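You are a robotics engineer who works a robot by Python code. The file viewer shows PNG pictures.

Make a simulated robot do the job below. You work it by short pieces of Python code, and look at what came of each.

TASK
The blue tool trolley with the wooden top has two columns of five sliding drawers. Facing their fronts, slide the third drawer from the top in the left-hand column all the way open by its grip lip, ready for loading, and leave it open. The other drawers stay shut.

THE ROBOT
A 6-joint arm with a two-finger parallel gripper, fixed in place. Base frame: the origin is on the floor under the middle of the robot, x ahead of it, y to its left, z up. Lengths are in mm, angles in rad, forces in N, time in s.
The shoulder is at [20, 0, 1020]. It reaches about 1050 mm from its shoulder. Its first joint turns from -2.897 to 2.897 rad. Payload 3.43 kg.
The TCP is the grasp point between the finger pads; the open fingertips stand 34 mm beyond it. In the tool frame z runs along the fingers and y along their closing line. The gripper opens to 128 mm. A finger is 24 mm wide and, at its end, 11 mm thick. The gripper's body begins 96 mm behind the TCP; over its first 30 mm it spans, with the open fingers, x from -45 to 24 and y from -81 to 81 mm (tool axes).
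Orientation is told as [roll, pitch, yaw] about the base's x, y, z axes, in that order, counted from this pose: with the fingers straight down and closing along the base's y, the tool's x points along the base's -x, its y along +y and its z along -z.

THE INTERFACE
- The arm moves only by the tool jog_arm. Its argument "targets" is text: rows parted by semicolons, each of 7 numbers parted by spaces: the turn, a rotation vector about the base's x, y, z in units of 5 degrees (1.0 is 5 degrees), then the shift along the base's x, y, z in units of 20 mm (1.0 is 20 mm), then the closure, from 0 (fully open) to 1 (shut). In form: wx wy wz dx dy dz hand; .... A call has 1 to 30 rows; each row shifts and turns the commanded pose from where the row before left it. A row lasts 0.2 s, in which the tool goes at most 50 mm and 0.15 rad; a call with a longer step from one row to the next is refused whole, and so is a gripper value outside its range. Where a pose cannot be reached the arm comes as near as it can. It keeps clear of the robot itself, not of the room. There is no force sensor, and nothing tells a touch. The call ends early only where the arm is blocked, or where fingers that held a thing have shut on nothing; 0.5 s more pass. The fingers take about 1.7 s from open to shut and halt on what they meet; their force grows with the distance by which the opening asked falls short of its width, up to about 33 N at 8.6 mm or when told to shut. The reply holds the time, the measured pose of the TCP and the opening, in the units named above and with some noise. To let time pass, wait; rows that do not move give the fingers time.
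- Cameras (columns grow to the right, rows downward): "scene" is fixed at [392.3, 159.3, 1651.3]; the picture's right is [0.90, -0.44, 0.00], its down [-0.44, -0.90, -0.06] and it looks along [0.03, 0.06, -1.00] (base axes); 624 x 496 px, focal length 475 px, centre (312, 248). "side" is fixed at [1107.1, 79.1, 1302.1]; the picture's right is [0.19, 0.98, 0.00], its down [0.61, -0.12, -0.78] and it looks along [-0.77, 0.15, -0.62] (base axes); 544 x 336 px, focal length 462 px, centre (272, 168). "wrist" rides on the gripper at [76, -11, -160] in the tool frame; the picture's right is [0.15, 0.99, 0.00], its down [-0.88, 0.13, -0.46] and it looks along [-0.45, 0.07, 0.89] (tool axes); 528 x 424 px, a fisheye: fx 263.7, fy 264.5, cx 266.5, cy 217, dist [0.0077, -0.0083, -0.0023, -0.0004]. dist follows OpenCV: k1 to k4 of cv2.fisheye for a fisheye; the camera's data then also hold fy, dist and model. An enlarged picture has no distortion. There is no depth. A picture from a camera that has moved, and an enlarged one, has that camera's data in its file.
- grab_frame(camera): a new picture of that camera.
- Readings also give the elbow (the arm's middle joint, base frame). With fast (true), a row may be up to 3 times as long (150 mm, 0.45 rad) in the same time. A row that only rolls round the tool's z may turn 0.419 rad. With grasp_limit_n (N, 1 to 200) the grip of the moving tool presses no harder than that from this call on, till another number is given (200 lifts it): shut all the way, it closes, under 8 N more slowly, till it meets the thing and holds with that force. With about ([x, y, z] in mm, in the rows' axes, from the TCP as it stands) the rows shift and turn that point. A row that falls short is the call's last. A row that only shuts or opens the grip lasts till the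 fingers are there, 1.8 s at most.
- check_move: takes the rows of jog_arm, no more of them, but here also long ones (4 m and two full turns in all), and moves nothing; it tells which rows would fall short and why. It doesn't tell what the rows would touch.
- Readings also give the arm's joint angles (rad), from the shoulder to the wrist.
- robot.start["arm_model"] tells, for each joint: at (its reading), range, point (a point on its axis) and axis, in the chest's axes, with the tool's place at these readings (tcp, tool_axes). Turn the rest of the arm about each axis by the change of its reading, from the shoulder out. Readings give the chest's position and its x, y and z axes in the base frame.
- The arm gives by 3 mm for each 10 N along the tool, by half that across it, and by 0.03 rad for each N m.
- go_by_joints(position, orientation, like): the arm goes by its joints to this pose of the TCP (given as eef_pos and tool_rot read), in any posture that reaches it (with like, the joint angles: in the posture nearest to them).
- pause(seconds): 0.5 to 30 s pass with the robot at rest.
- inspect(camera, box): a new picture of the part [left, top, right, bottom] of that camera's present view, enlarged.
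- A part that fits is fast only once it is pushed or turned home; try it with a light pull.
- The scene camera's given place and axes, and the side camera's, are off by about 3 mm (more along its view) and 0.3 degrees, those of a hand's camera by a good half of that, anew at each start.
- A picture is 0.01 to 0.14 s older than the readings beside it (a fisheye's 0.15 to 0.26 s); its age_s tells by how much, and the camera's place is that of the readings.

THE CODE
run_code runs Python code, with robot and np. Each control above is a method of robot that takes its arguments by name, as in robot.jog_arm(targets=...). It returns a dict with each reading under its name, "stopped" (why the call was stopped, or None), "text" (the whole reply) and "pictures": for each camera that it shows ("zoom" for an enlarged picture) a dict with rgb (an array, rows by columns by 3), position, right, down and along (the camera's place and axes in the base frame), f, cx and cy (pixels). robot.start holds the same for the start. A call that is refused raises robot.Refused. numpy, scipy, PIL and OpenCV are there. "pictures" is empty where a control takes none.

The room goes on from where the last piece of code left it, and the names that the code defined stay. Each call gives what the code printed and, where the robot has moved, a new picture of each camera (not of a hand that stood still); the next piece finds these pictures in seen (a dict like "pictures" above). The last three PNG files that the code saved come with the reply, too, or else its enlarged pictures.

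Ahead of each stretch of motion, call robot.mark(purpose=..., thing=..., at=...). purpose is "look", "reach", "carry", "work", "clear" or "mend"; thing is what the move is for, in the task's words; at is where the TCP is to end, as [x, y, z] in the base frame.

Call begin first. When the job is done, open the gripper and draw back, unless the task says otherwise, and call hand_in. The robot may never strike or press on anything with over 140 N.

Request:
begin()

```text
The code runs in /workdir/runs/start0.
time: 0.0
eef_pos: [357.5, 414.1, 869.2]
tool_rot: [0.002, -0.001, 0.0]
finger_gap: 128.3
joint angles: [-0.887, 0.45, 0.0, 1.857, 0.0, 0.834, 0.887]
elbow: [154.2, 162.8, 1362.1]
chest position: [0.4, 0.1, 1018.7]
chest axes: [[1.0, 0.0, -0.0003], [0.0, 1.0, -0.0001], [0.0003, 0.0001, 1.0]]
at 0 s; pictures: scene, wrist, side
```

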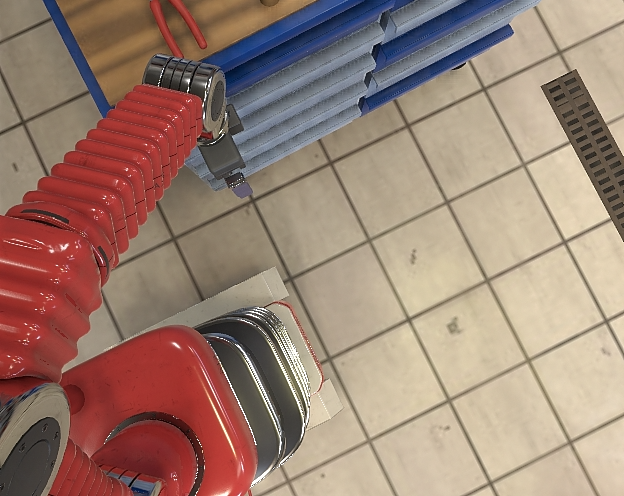

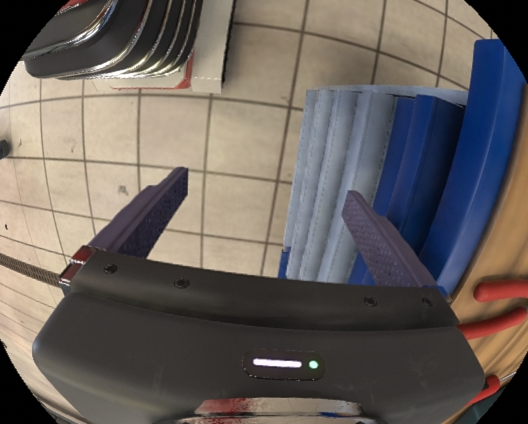

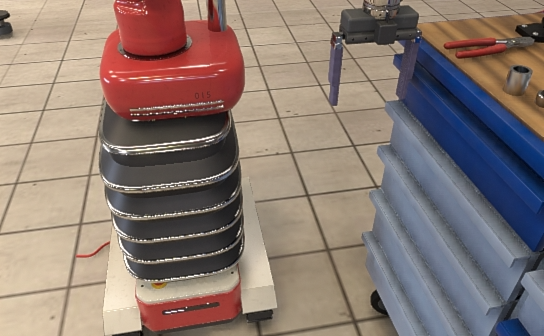

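```python
from PIL import Image
import cv2
print(robot.start.keys())
print(robot.start["arm_model"])
print(robot.start["text"])
P={}
for c in ["scene","side","wrist"]:
    r=robot.grab_frame(camera=c)
    p=r["pictures"][c]; P[c]=p
    print(c,{k:v for k,v in p.items() if k!='rgb'})
    im=Image.fromarray(p['rgb']); im.resize((im.width*2,im.height*2),Image.LANCZOS).save(c+"_0.png")
```

```text
dict_keys(['stopped', 'text', 'time', 'eef_pos', 'tool_rot', 'finger_gap', 'joint angles', 'elbow', 'chest position', 'chest axes', 'pictures', 'arm_model'])
{'at': [-0.88715, 0.45047, 0.0, 1.85651, 0.0, 0.83462, 0.88733], 'range': [[-2.86234, 2.86234], [-1.46608, 2.05949], [0.0, 0.0], [0.03491, 2.56563], [-2.86234, 2.86234], [-2.00713, 2.00713], [-3.00197, 3.00197]], 'point': [[19.8, -0.1, -173.5], [19.7, -0.1, 1.5], [52.6, 40.3, 109.1], [152.0, 162.3, 342.8], [229.1, 257.0, 286.2], [357.0, 413.9, 102.8], [357.0, 413.9, 32.8]], 'axis': [[0.0003, 0.0001, -1.0], [-0.7753, 0.6316, -0.0002], [0.0, 0.0, 0.0], [-0.7753, 0.6316, -0.0002], [0.4682, 0.5746, -0.6713], [-0.7753, 0.6315, -0.0002], [0.0003, 0.0001, -1.0]], 'slides': [False, False, False, False, False, False, False], 'tcp': [357.0, 414.0, -148.2], 'tool_axes': [[-1.0, 0.0, -0.0003], [0.0, 1.0, 0.0001], [0.0003, 0.0001, -1.0]]}
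time: 0.0
eef_pos: [357.5, 414.1, 869.2]
tool_rot: [0.002, -0.001, 0.0]
finger_gap: 128.3
joint angles: [-0.887, 0.45, 0.0, 1.857, 0.0, 0.834, 0.887]
elbow: [154.2, 162.8, 1362.1]
chest position: [0.4, 0.1, 1018.7]
chest axes: [[1.0, 0.0, -0.0003], [0.0, 1.0, -0.0001], [0.0003, 0.0001, 1.0]]
scene {'position': array([ 392.3,  159.3, 1651.3]), 'right': array([ 0.8996, -0.4367,  0.    ]), 'down': array([-0.4358, -0.8977, -0.0645]), 'along': array([ 0.0282,  0.058 , -0.9979]), 'f': 474.9, 'cx': 312.0, 'cy': 248.0, 'age_s': 0.099}
side {'position': array([1107.1,   79.1, 1302.1]), 'right': array([0.1894, 0.9819, 0.    ]), 'down': array([ 0.6136, -0.1183, -0.7807]), 'along': array([-0.7666,  0.1479, -0.6249]), 'f': 461.6, 'cx': 272.0, 'cy': 168.0, 'age_s': 0.127}
wrist {'position': array([ 282. ,  404.7, 1028.9]), 'right': array([-1.459e-01,  9.893e-01, -9.000e-04]), 'down': array([0.8806, 0.1302, 0.4556]), 'along': array([ 0.4509,  0.0657, -0.8901]), 'f': 263.7, 'cx': 266.5, 'cy': 217.0, 'fy': 264.5, 'dist': array([ 0.0077, -0.0083, -0.0023, -0.0004]), 'model': 'fisheye', 'age_s': 0.221}
at 0 s; pictures: scene_0.png, side_0.png, wrist_0.png
```

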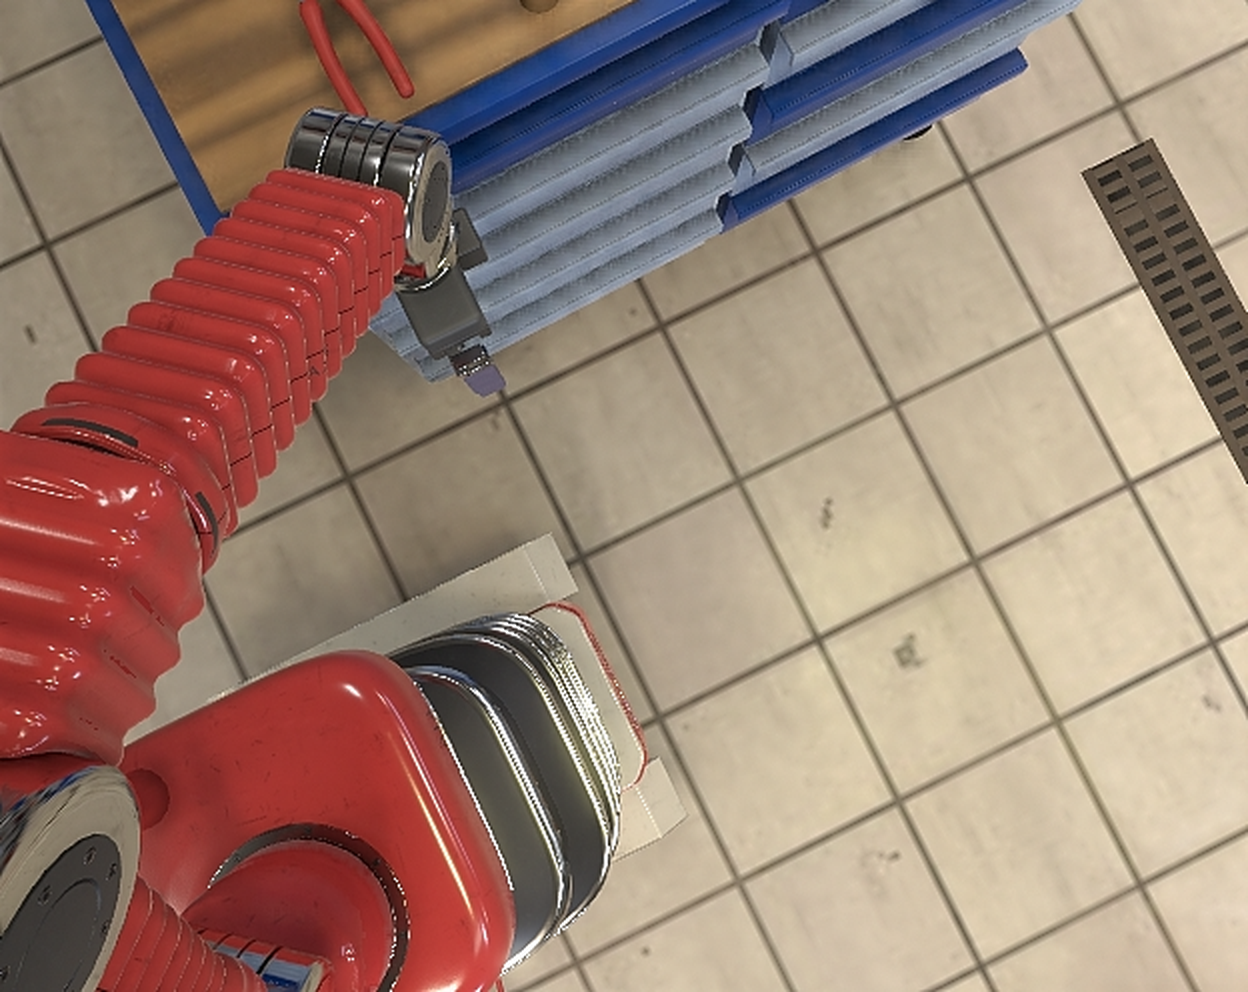

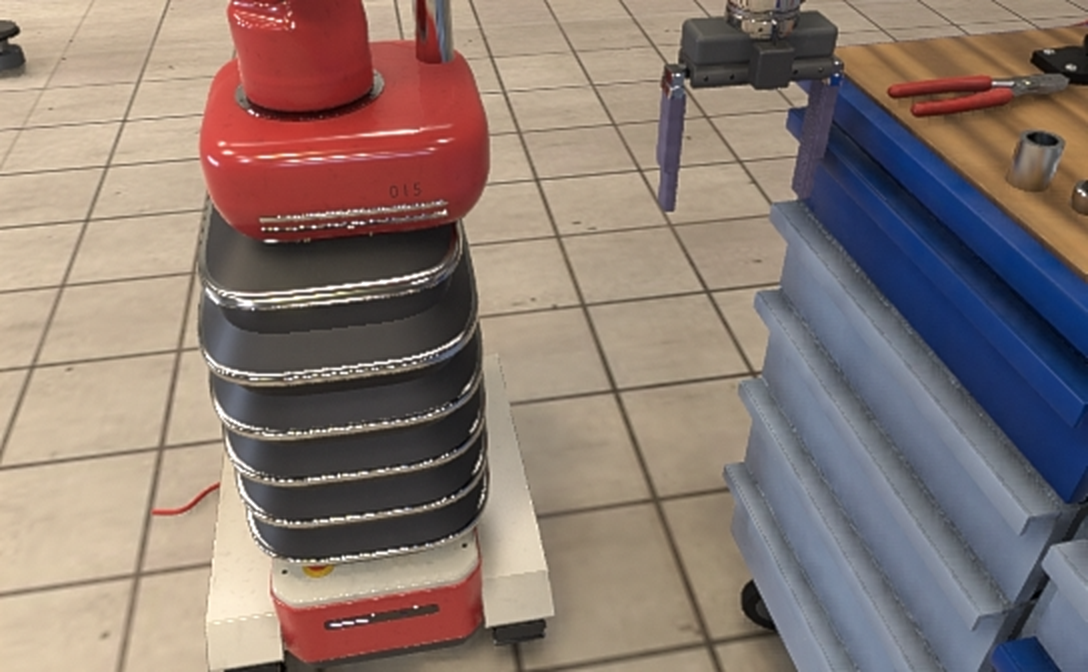

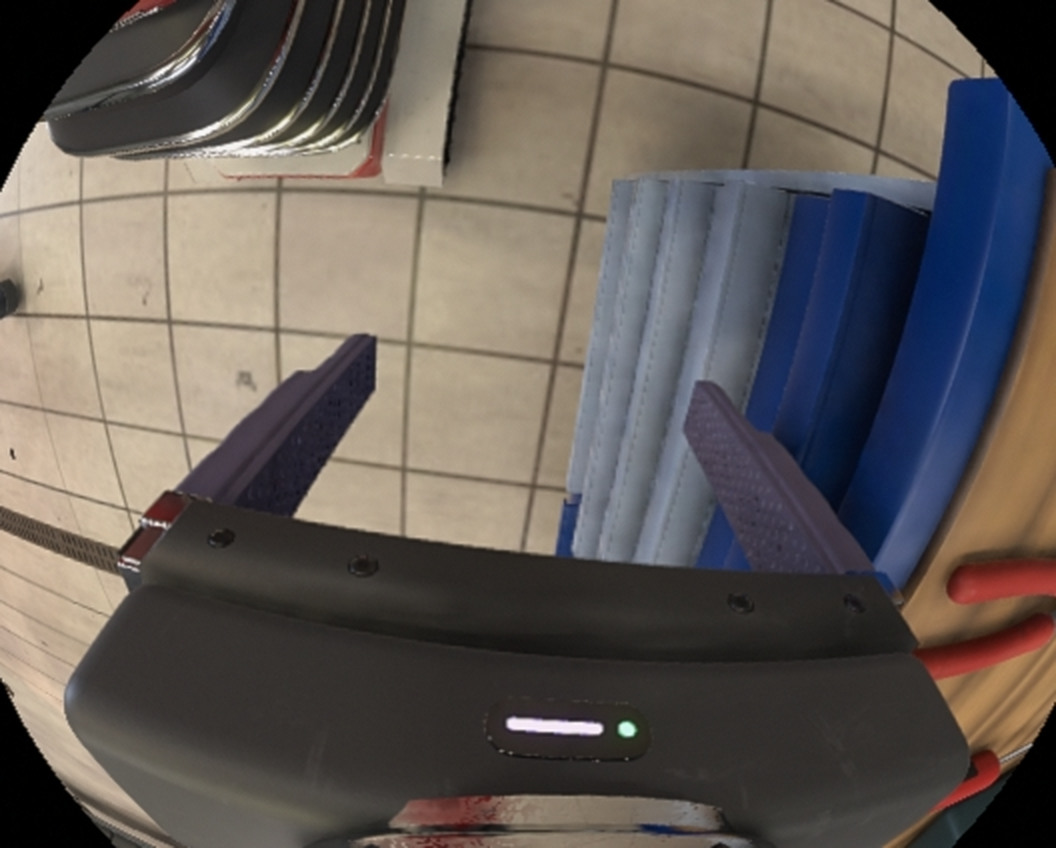

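```python
Z={}
def zoom(name,cam,box):
    r=robot.inspect(camera=cam,box=box)
    p=r["pictures"]["zoom"]; Z[name]=p
    print(name,p['rgb'].shape,{k:v for k,v in p.items() if k!='rgb'})
    Image.fromarray(p['rgb']).save(name+".png")
    return p
zoom("sA","side",[345,90,455,270])
zoom("sB","side",[444,190,544,336])
zoom("scA","scene",[320,0,440,130])
```

```text
sA (336, 544, 3) {'position': array([1107.1,   79.1, 1302.1]), 'right': array([0.1894, 0.9819, 0.    ]), 'down': array([ 0.6136, -0.1183, -0.7807]), 'along': array([-0.7666,  0.1479, -0.6249]), 'f': 861.6, 'cx': 36.3, 'cy': 145.6, 'age_s': 0.127}
sB (336, 544, 3) {'position': array([1107.1,   79.1, 1302.1]), 'right': array([0.1894, 0.9819, 0.    ]), 'down': array([ 0.6136, -0.1183, -0.7807]), 'along': array([-0.7666,  0.1479, -0.6249]), 'f': 1062.3, 'cx': -82.0, 'cy': -50.6, 'age_s': 0.127}
scA (496, 624, 3) {'position': array([ 392.3,  159.3, 1651.3]), 'right': array([ 0.8996, -0.4367,  0.    ]), 'down': array([-0.4358, -0.8977, -0.0645]), 'along': array([ 0.0282,  0.058 , -0.9979]), 'f': 1811.9, 'cx': 52.6, 'cy': 946.2, 'age_s': 0.099}
at 0 s; pictures: sA.png, sB.png, scA.png
```

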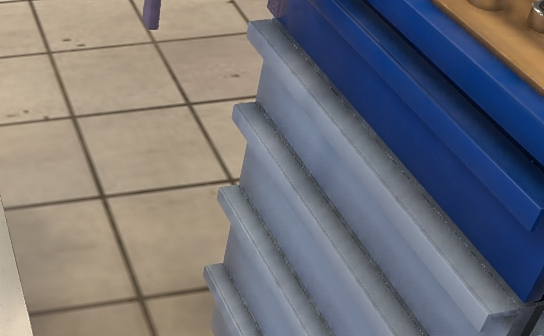

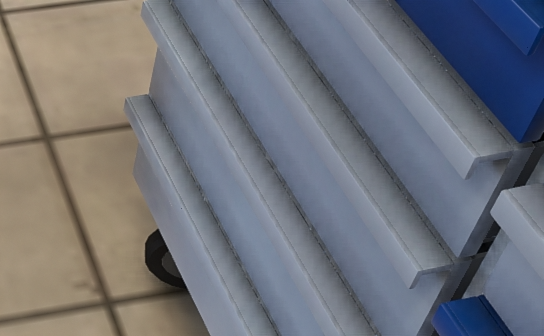

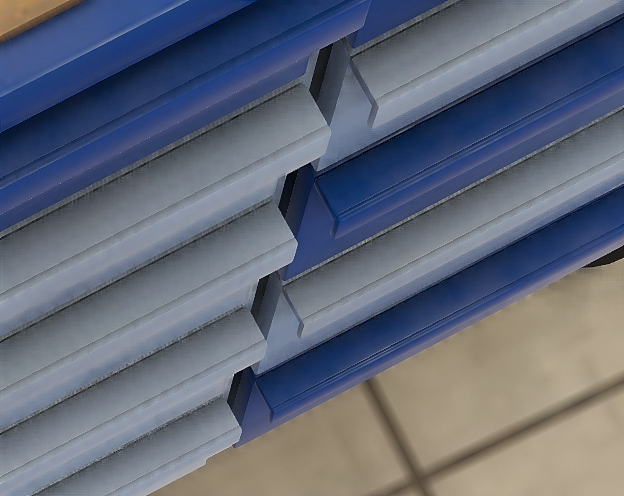

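```python
def zoom(name,cam,box,s=2):
    r=robot.inspect(camera=cam,box=box)
    p=r["pictures"]["zoom"]; Z[name]=p
    print(name,p['rgb'].shape,{k:v for k,v in p.items() if k in('f','cx','cy')})
    im=Image.fromarray(p['rgb']); im.resize((im.width*s,im.height*s),Image.BICUBIC).save(name+".png")
    return p
zoom("s1","side",[454,280,544,336])
zoom("s2","side",[454,230,544,286])
zoom("s3","side",[350,135,440,191])
```

```text
s1 (336, 544, 3) {'f': 2769.5, 'cx': -1088.0, 'cy': -672.0}
s2 (336, 544, 3) {'f': 2769.5, 'cx': -1088.0, 'cy': -372.0}
s3 (336, 544, 3) {'f': 2769.5, 'cx': -466.0, 'cy': 198.0}
at 0 s; pictures: s1.png, s2.png, s3.png
```

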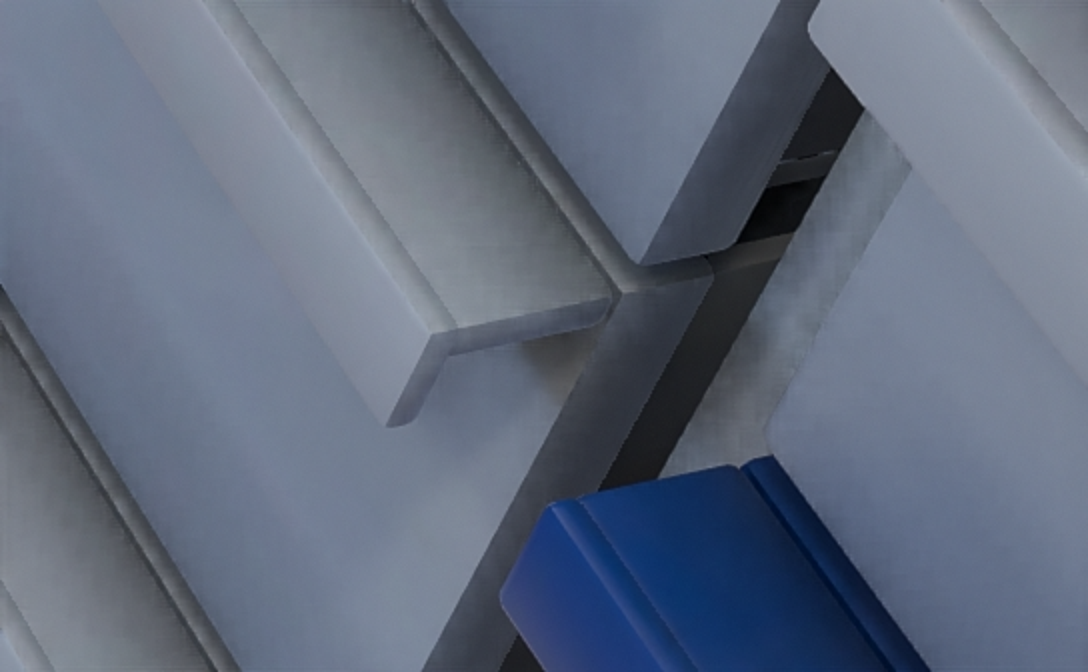

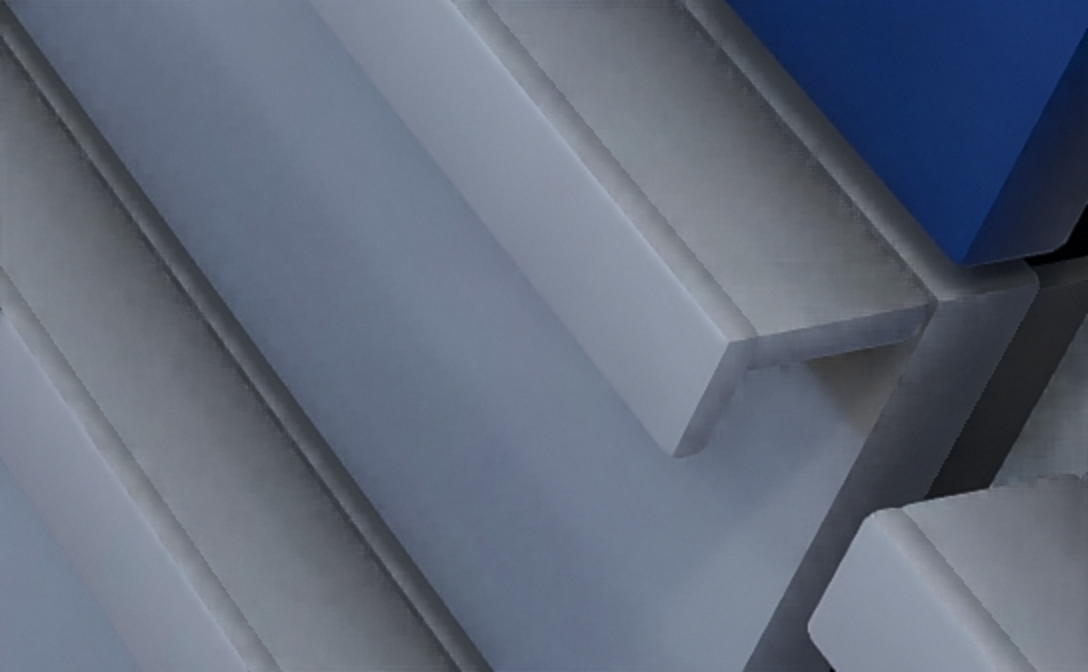

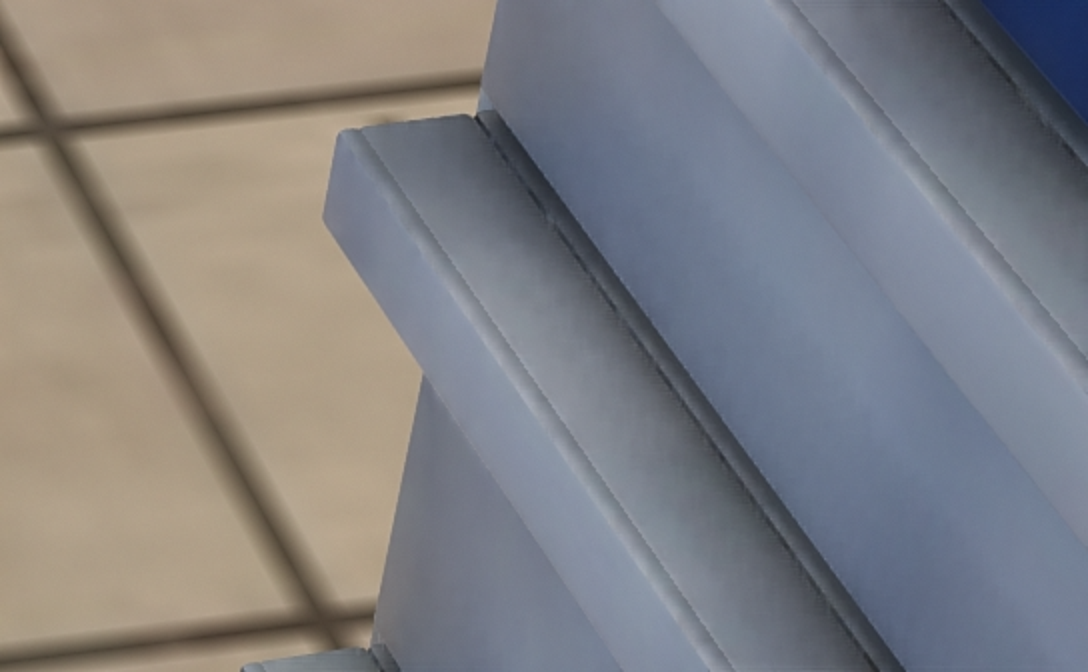

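```python
zoom("c1","scene",[325,10,429,93],2)
zoom("c2","scene",[165,125,269,208],2)
zoom("w1","wrist",[295,60,445,180],2)
print({k:v for k,v in Z['w1'].items() if k!='rgb'})
```

```text
c1 (496, 624, 3) {'f': 2838.0, 'cx': -76.4, 'cy': 1422.3}
c2 (496, 624, 3) {'f': 2838.0, 'cx': 879.7, 'cy': 735.0}
w1 (528, 528, 3) {'f': 628.7, 'cx': -68.8, 'cy': 569.8}
{'position': array([ 282. ,  404.7, 1028.9]), 'right': array([-1.459e-01,  9.893e-01, -9.000e-04]), 'down': array([0.8806, 0.1302, 0.4556]), 'along': array([ 0.4509,  0.0657, -0.8901]), 'f': 628.7, 'cx': -68.8, 'cy': 569.8, 'age_s': 0.221}
at 0 s; pictures: c1.png, c2.png, w1.png
```

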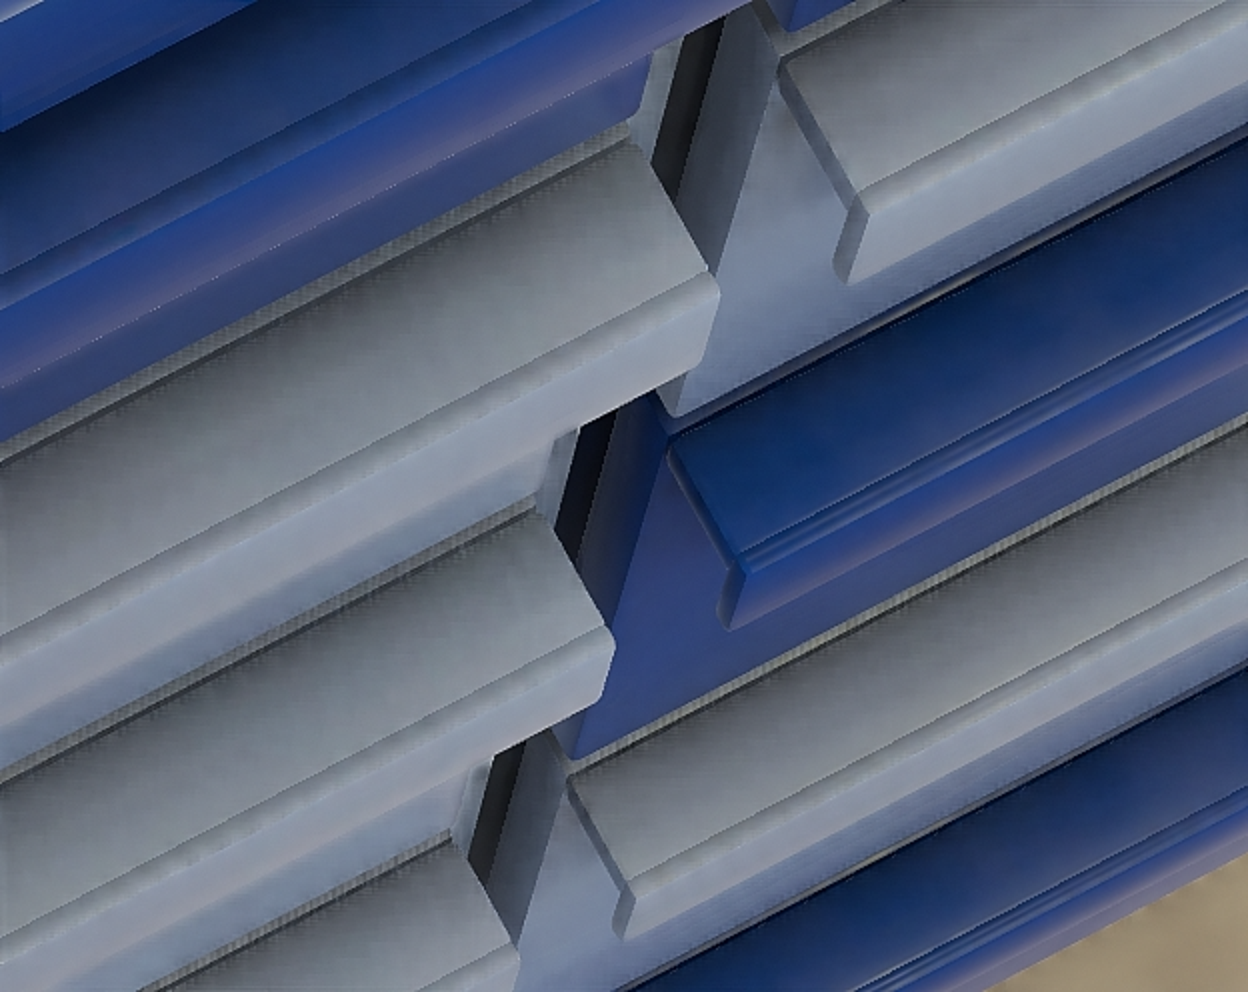

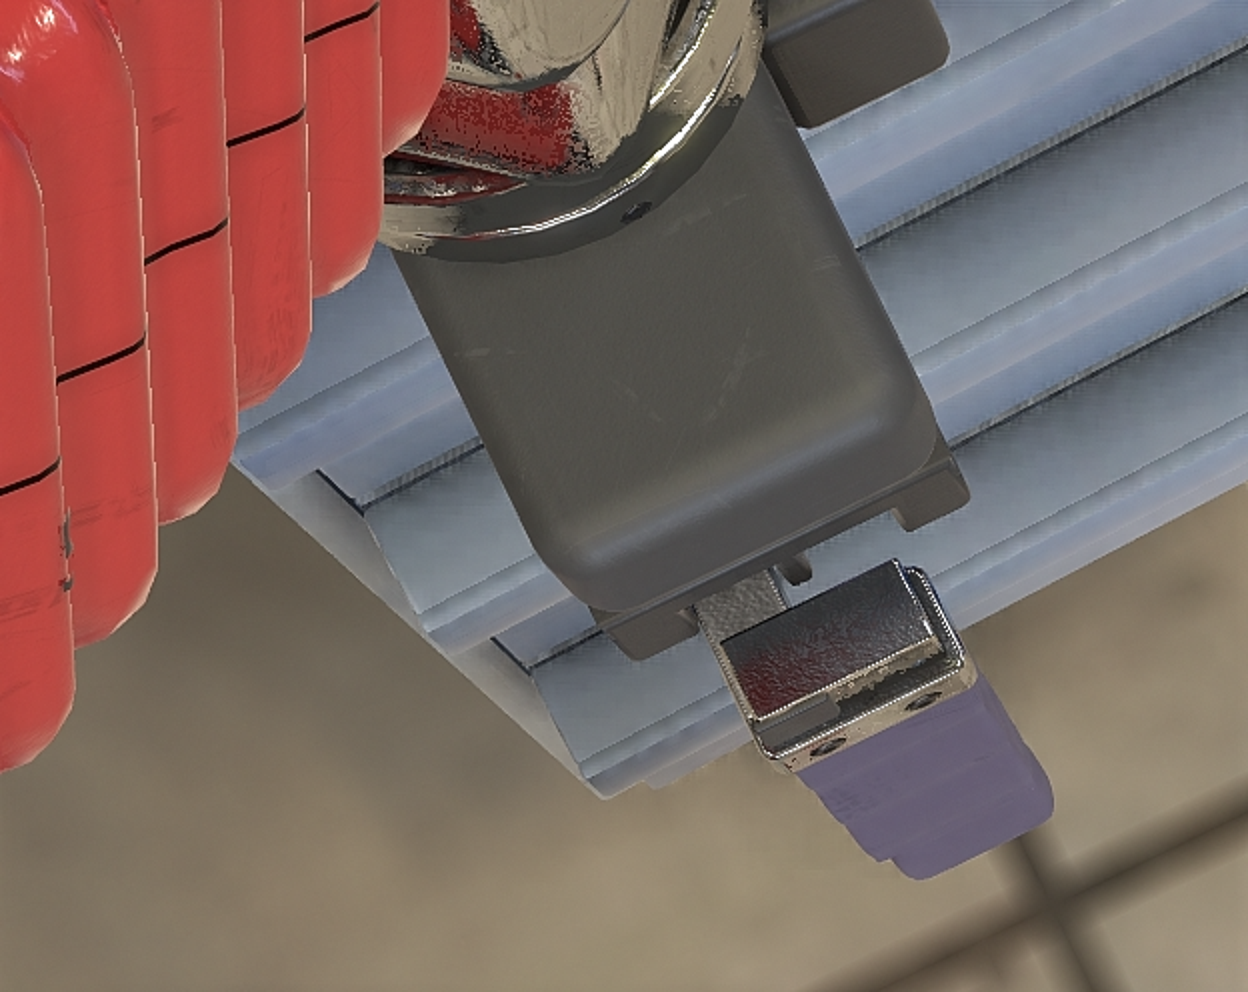

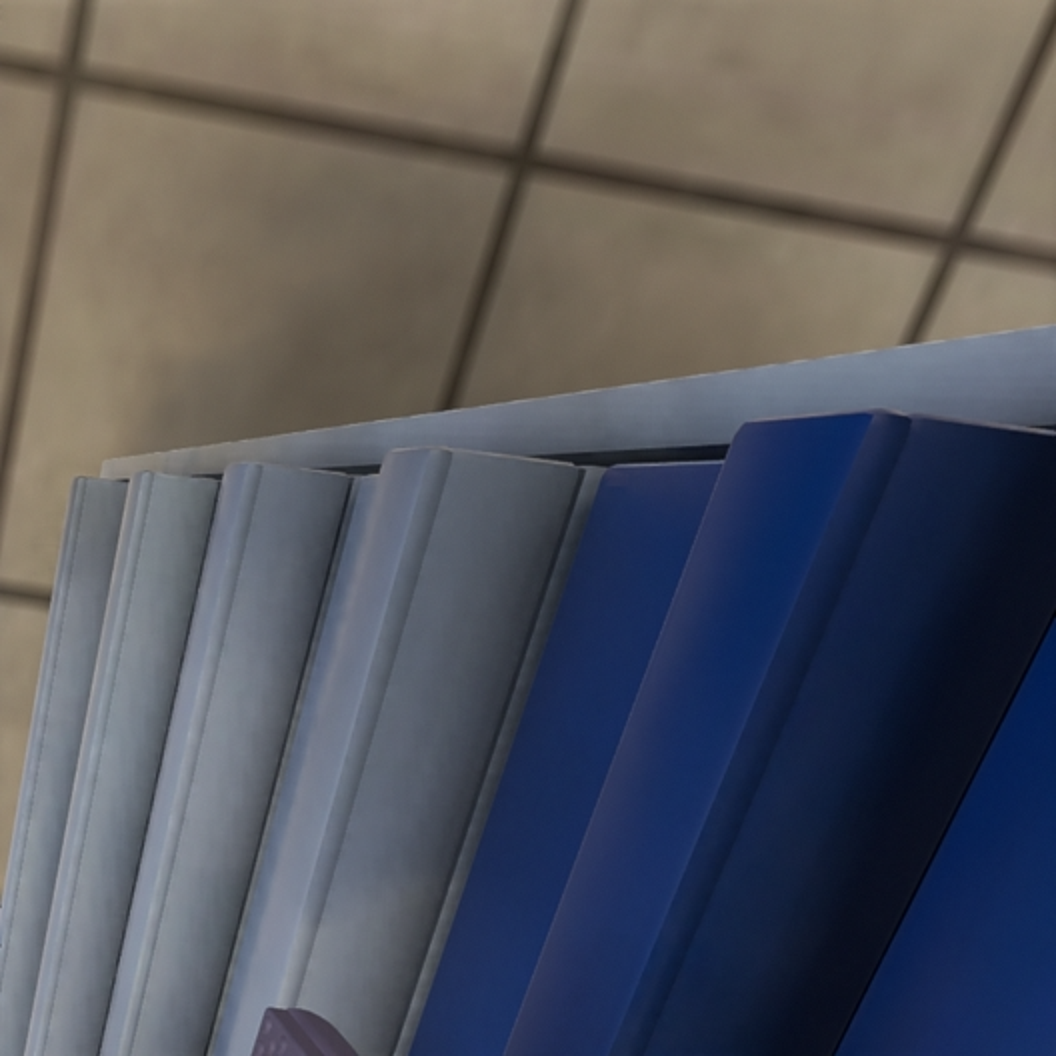

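```python
def ray(name,u,v,s=2):
    p=Z[name]
    u=u/s; v=v/s
    d=p['along']+p['right']*(u-p['cx'])/p['f']+p['down']*(v-p['cy'])/p['f']
    return np.array(p['position'],float), d/np.linalg.norm(d)
def tri(*obs):
    A=np.zeros((3,3));b=np.zeros(3);R=[ray(*o) for o in obs]
    for o,d in R:
        M=np.eye(3)-np.outer(d,d);A+=M;b+=M@o
    x=np.linalg.solve(A,b)
    return x.round(1),[round(float(np.linalg.norm(np.cross(x-o,d))),1) for o,d in R]
def onplane(name,u,v,ax,val,s=2):
    o,d=ray(name,u,v,s); return (o+d*(val-o[ax])/d[ax]).round(1)
print("d3 right top front",tri(("s1",432,334),("c1",614,645)))
print("d3 right bottom front",tri(("s1",388,428),("c1",602,700)))
print("d3 right top back",tri(("s1",610,296),("c1",540,510)))
print("d2 right top front",tri(("s2",728,342),("c1",720,290)))
print("d2 right bottom front",tri(("s2",675,458),("c1",702,364)))
print("d2 right top back",tri(("s2",930,304),("c1",636,138)))
print("R3 left top front",tri(("s1",552,502),("c1",745,575)))
print("R3 left bottom front",tri(("s1",500,598),("c1",730,630)))
print("d3 left top front",tri(("s3",340,131),("w1",246,461)))
print("d3 left bottom front",tri(("s3",322,218),("w1",226,466)))
print("d3 left top back",tri(("s3",474,115),("w1",352,475)))
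print("d3 left top front",tri(("s3",340,131),("w1",246,461),("c2",238,462)))
print("d3 left bottom front",tri(("s3",322,218),("w1",226,466),("c2",270,492)))
```

```text
d3 right top front (array([725.9, 523.1, 634.2]), [1.2, 1.2])
d3 right bottom front (array([726.4, 522.7, 612.4]), [1.5, 1.5])
d3 right top back (array([724.9, 551.7, 634. ]), [0.8, 0.8])
d2 right top front (array([726.2, 523.3, 760.4]), [0.9, 0.9])
d2 right bottom front (array([726.5, 523. , 738.1]), [1.5, 1.5])
d2 right top back (array([725.4, 552.1, 760.3]), [0.9, 0.9])
R3 left top front (array([753.4, 524.3, 634.5]), [1.2, 1.2])
R3 left bottom front (array([753.9, 523.8, 612.3]), [1.0, 1.0])
d3 left top front (array([258.4, 506.6, 639.4]), [0.0, 0.0])
d3 left bottom front (array([259. , 506.3, 617.8]), [0.6, 0.6])
d3 left top back (array([257.3, 536.3, 638.7]), [0.2, 0.2])
d3 left top front (array([255.9, 506. , 637.5]), [1.8, 2.6, 4.1])
d3 left bottom front (array([256.2, 505.8, 615.6]), [1.3, 3.3, 4.4])
at 0 s; pictures: none, as the robot has not moved
```

```python
from scipy.spatial.transform import Rotation as Rot
def yaw(a,b): return np.degrees(np.arctan2(b[1]-a[1],b[0]-a[0]))
a=onplane("s3",322,218,2,614);b=onplane("s1",388,428,2,614);print("side",a,b,yaw(a,b))
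a=onplane("c2",270,492,2,614);b=onplane("c1",602,700,2,614);print("scene",a,b,yaw(a,b))
a=onplane("w1",451,452,2,762);b=onplane("w1",297,1005,2,762);print("wrist d2 seam",a,b,yaw(a,b))
a=onplane("w1",911,420,2,888);b=onplane("w1",664,1054,2,888);print("wrist d1 seam",a,b,yaw(a,b))
# profile in the end plane
for n,uv in dict(topfront=(432,334),botfront=(388,428),botinner=(412,422),under=(450,356),topback=(610,296),underback=(604,322),panelback=(712,276)).items():
    print(n,onplane("s1",*uv,0,726))
psi=np.radians(2.0)
nin=np.array([-np.sin(psi),np.cos(psi),0]); tl=np.array([np.cos(psi),np.sin(psi),0])
lipc=np.array([492,514.8,625.5])
R0=np.diag([-1.,1,-1])
def Rof(rpy): return Rot.from_euler('xyz',rpy)
def rows_from(poses,p0,r0):
    out=[];p=np.array(p0,float);r=r0
    for q,rq,h in poses:
        w=(rq*r.inv()).as_rotvec()/np.radians(5); d=(np.array(q)-p)/20
        out.append(" ".join(f"{v:.4f}" for v in [*w,*d,h])); p=np.array(q,float);r=rq
    return "; ".join(out)
p0=np.array(robot.start['eef_pos']); r0=Rof([0,0,0])
rg=Rof([np.pi/2,0,psi])
pre=lipc-nin*(34+35)
N=16
poses=[]
c1=p0+np.array([30,-25,-60]); c2=pre-nin*60+np.array([0,0,10])
for i in range(1,N+1):
    t=i/N; s=0.55*t+0.45*(3*t*t-2*t**3)
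    q=(1-s)**3*p0+3*(1-s)**2*s*c1+3*(1-s)*s*s*c2+s**3*pre
    rq=Rot.from_rotvec((rg*r0.inv()).as_rotvec()*s)*r0
    poses.append((q,rq,0.55*min(1,t*1.3)))
rows=rows_from(poses,p0,r0); print(rows.replace("; ","\n"))
print(robot.check_move(targets=rows)['text'])
ext=poses+[(lipc-nin*9,rg,0.55)]+[(lipc-nin*(9+k*60),rg,0.55) for k in range(1,11)]
print(robot.check_move(targets=rows_from(ext,p0,r0))['text'])
```

```text
side [254.2 508.1 614. ] [727.4 523.3 614. ] 1.839806640492858
scene [252.7 503.3 614. ] [725.3 520.6 614. ] 2.096433765641342
wrist d2 seam [258.8 511.9 762. ] [369.  516.6 762. ] 2.442169347964154
wrist d1 seam [260.6 504.6 888. ] [327.5 509.8 888. ] 4.444547207894181
topfront [726.  524.4 634.2]
botfront [726.  524.9 611.4]
botinner [726.  528.5 611.9]
under [726.  529.3 627.6]
topback [726.  551.3 635.8]
underback [726.  552.7 629.3]
panelback [726.  567.  636.3]
0.7096 0.0124 0.0124 0.1953 -0.1427 -0.3805 0.0447
0.8757 0.0153 0.0153 0.2866 -0.1609 -0.5351 0.0894
1.0181 0.0178 0.0178 0.3883 -0.1643 -0.7011 0.1341
1.1367 0.0198 0.0198 0.4915 -0.1518 -0.8656 0.1788
1.2317 0.0215 0.0215 0.5854 -0.1233 -1.0129 0.2234
1.3028 0.0227 0.0227 0.6594 -0.0796 -1.1276 0.2681
1.3503 0.0236 0.0236 0.7042 -0.0224 -1.1965 0.3128
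1.3740 0.0240 0.0240 0.7138 0.0454 -1.2106 0.3575
1.3740 0.0240 0.0240 0.6857 0.1197 -1.1669 0.4022
1.3503 0.0236 0.0236 0.6220 0.1954 -1.0683 0.4469
1.3028 0.0227 0.0227 0.5287 0.2665 -0.9239 0.4916
1.2317 0.0215 0.0215 0.4155 0.3266 -0.7481 0.5363
1.1367 0.0198 0.0198 0.2946 0.3694 -0.5589 0.5500
1.0181 0.0178 0.0178 0.1794 0.3889 -0.3756 0.5500
0.8757 0.0153 0.0153 0.0822 0.3801 -0.2167 0.5500
0.7096 0.0124 0.0124 0.0129 0.3400 -0.0965 0.5500
every row is in reach
every row is in reach
at 0 s; pictures: scene, wrist, side
```

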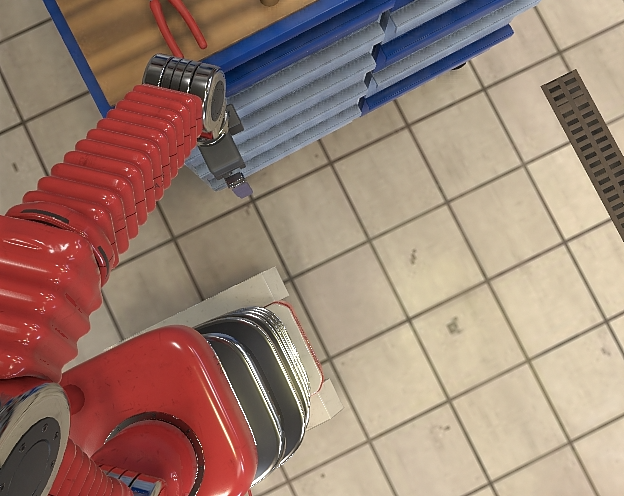

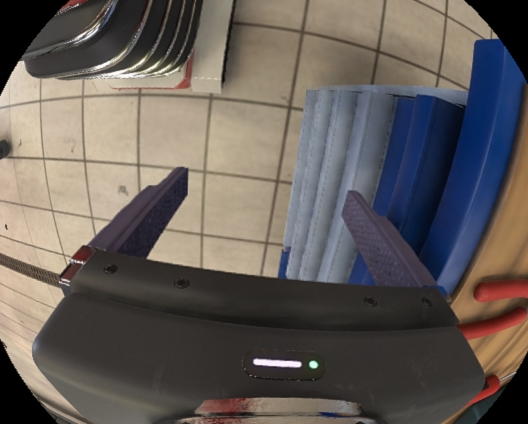

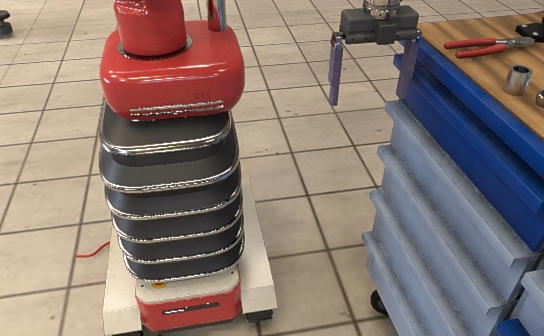

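```python
cl=[]
for q,rq,h in poses:
    M=rq.as_matrix()@R0
    pts=np.array([[x,y,z] for x in(-12,12) for y in(-81,81) for z in(34,-96)]+[[x,y,z] for x in(-50,100) for y in(-81,81) for z in(-96,-190)])
    W=q+pts@M.T
    cl.append(round(float(-((W-lipc)@nin).max())))
print(cl)
assert min(cl)>10
robot.mark(purpose="reach",thing="grip lip of the third drawer from the top, left-hand column",at=[float(v) for v in pre])
r=robot.jog_arm(targets=rows); print(r['text'])
cmd=pre.copy()
```

```text
[16, 17, 19, 21, 24, 27, 30, 33, 36, 38, 39, 40, 40, 38, 37, 35]
time: 4.3
eef_pos: [494.3, 444.9, 625.5]
tool_rot: [1.566, 0.003, 0.032]
finger_gap: 59.2
joint angles: [-0.384, 1.484, 0.0, 1.456, 1.913, 1.497, -1.381]
elbow: [392.4, 149.8, 1013.1]
joints allow a turn about the tool's z of: [4.363, -1.571]
chest position: [0.6, 0.1, 1018.7]
chest axes: [[1.0, 0.0, -0.0004], [0.0, 1.0, -0.0001], [0.0004, 0.0001, 1.0]]
at 4 s; pictures: scene, wrist, side
```

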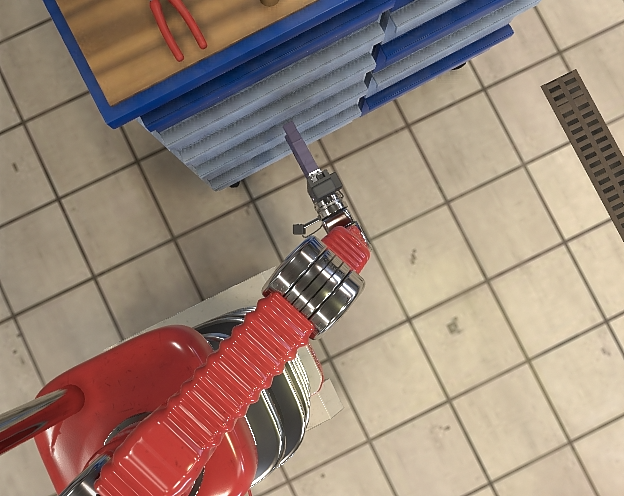

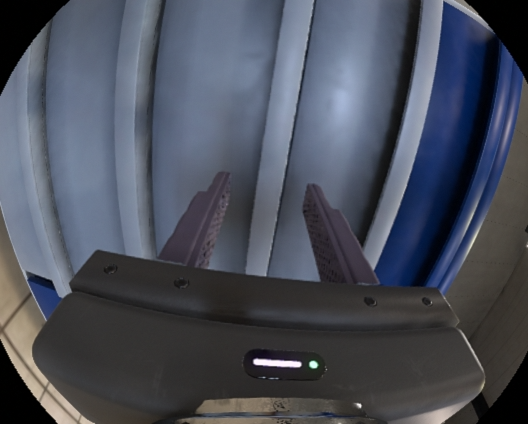

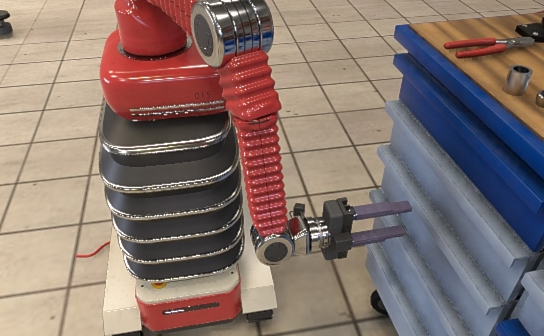

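```python
zoom("w2","wrist",[110,20,440,270],2)
zoom("s4","side",[370,185,460,241],2)
zoom("c3","scene",[245,90,349,173],2)
print({k:v for k,v in Z['w2'].items() if k!='rgb'})
base={c:robot.grab_frame(camera=c)['pictures'][c] for c in ("scene","side")}
```

```text
w2 (528, 528, 3) {'f': 277.5, 'cx': 243.6, 'cy': 391.5}
s4 (336, 544, 3) {'f': 2769.5, 'cx': -586.0, 'cy': -102.0}
c3 (496, 624, 3) {'f': 2838.0, 'cx': 401.6, 'cy': 944.2}
{'position': array([424.1, 283.6, 615.8]), 'right': array([-1.453e-01,  8.000e-04,  9.894e-01]), 'down': array([ 0.8958, -0.4244,  0.1319]), 'along': array([0.4199, 0.9055, 0.061 ]), 'f': 277.5, 'cx': 243.6, 'cy': 391.5, 'age_s': 0.196}
at 4 s; pictures: w2.png, s4.png, c3.png
```

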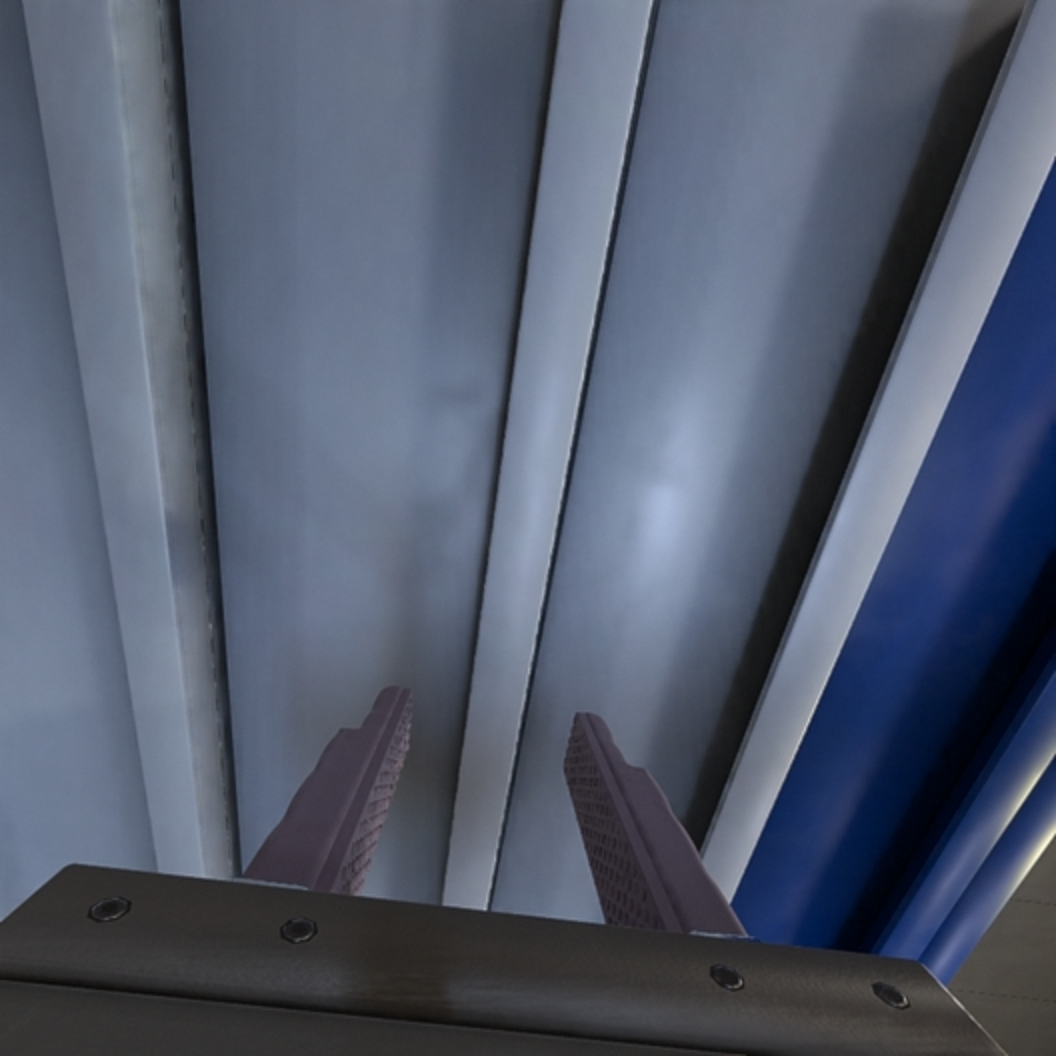

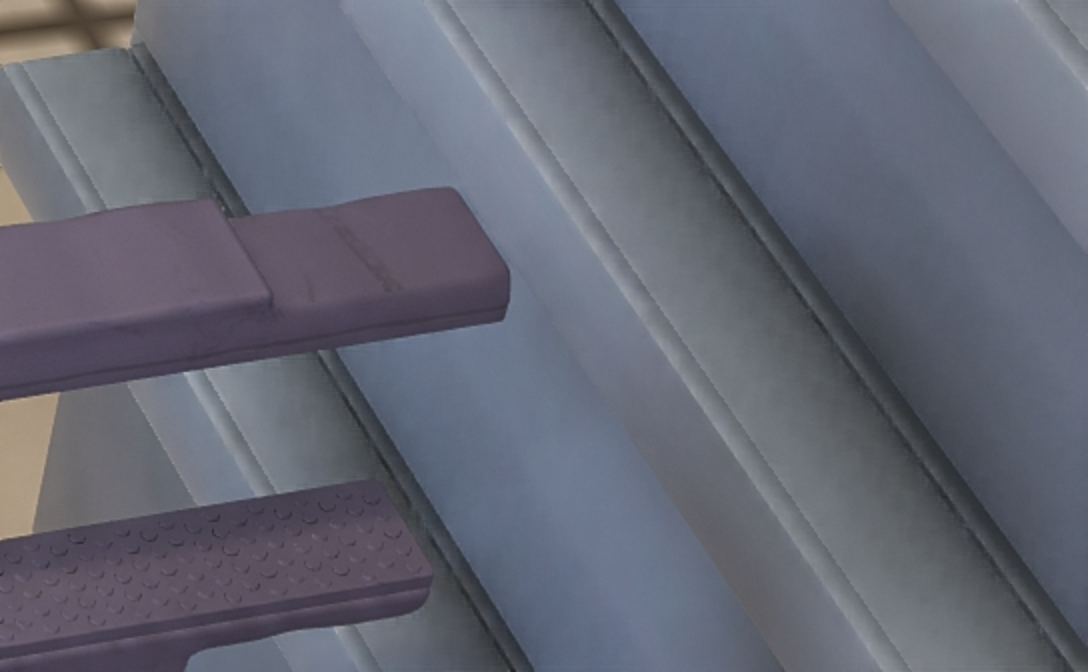

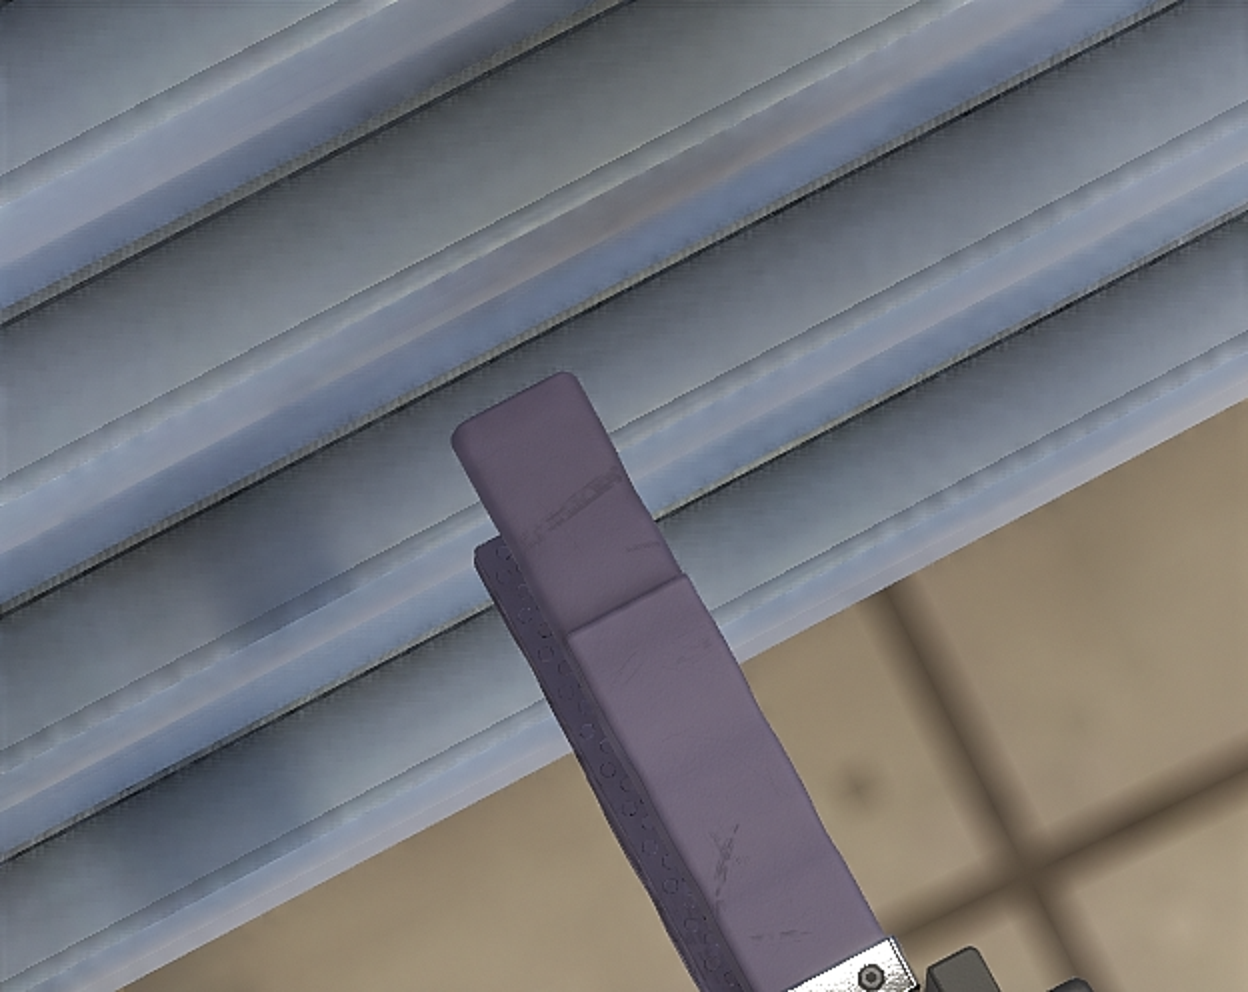

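```python
def onfront(name,u,v,off=0):
    o,d=ray(name,u,v); t=((lipc+nin*off-o)@nin)/(d@nin); return (o+t*d).round(1)
for n,uv in {"d3 bot a":(562,2),"d3 top a":(652,2),"d3 bot b":(443,900),"d3 top b":(490,900),"d3 bot m":(470,700),"d3 top m":(526,700),
             "d4 bot a":(24,2),"d4 top a":(108,2),"d4 bot b":(157,866),"d4 top b":(204,870),
             "d2 bot a":(1036,2),"d2 top a":(1055,158),"d2 bot b":(704,855),"d2 top b":(732,903)}.items():
    print(n,onfront("w2",*uv))
print("upper finger tip +x top corner",tri(("s4",510,268),("c3",572,370)))
print("upper finger tip -x top corner",tri(("s4",453,185),("c3",449,432)))
print("step +x",tri(("s4",270,297),("c3",686,573)))
print("lower finger tip -x",tri(("s4",382,478),("c3",473,548)))
print("expected tip centre",np.array(r['eef_pos'])+34*nin)
```

```text
d3 bot a [295.7 507.9 617.1]
d3 top a [292.2 507.8 641. ]
d3 bot b [602.8 518.7 618.7]
d3 top b [599.2 518.5 642.8]
d3 bot m [493.4 514.8 618.3]
d3 top m [489.9 514.7 642.1]
d4 bot a [316.3 508.7 473.4]
d4 top a [313.1 508.6 495.9]
d4 bot b [603.  518.7 473.9]
d4 top b [601.9 518.6 497.2]
d2 bot a [277.6 507.3 742.8]
d2 top a [304.4 508.2 765.9]
d2 bot b [555.6 517.  743.3]
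d2 top b [582.3 518.  767.2]
upper finger tip +x top corner (array([501.6, 479. , 664.6]), [1.8, 1.8])
upper finger tip -x top corner (array([477.5, 479.8, 661.3]), [2.2, 2.2])
step +x (array([503.4, 436. , 667.6]), [1.4, 1.4])
lower finger tip -x (array([477.9, 480.1, 590.9]), [2.0, 2.0])
expected tip centre [493.11341711 478.87928812 625.5       ]
at 4 s; pictures: none, as the robot has not moved
```

```python
g=cmd+nin*59.5+np.array([0,0,4.0])
fr=[0.2,0.5,0.78,0.94,1.0]
poses=[(cmd+nin*59.5*f+np.array([0,0,4.0])*min(1,f*1.5),rg,0.55) for f in fr]+[(g,rg,1.0)]
robot.mark(purpose="reach",thing="grip lip of the third drawer from the top, left-hand column",at=[float(v) for v in g])
r=robot.jog_arm(targets=rows_from(poses,cmd,rg)); print(r['text'])
cmd=g.copy(); print(cmd)
zoom("s5","side",[385,180,475,236],2)
zoom("w3","wrist",[200,130,340,250],2)
```

```text
time: 6.7
eef_pos: [492.6, 505.3, 626.5]
tool_rot: [1.571, 0.001, 0.034]
finger_gap: 23.7
joint angles: [-0.487, 1.503, 0.0, 1.375, 2.009, 1.456, -1.333]
elbow: [373.0, 184.3, 1010.0]
joints allow a turn about the tool's z of: [4.189, -1.571]
chest position: [0.7, 0.2, 1018.7]
chest axes: [[1.0, 0.0, -0.0006], [0.0, 1.0, -0.0002], [0.0006, 0.0002, 1.0]]
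[492.33154522 505.30578714 629.5       ]
s5 (336, 544, 3) {'f': 2769.5, 'cx': -676.0, 'cy': -72.0}
w3 (528, 528, 3) {'f': 936.3, 'cx': 249.9, 'cy': 367.7}
at 7 s; pictures: scene, wrist, side, s5.png, w3.png
```

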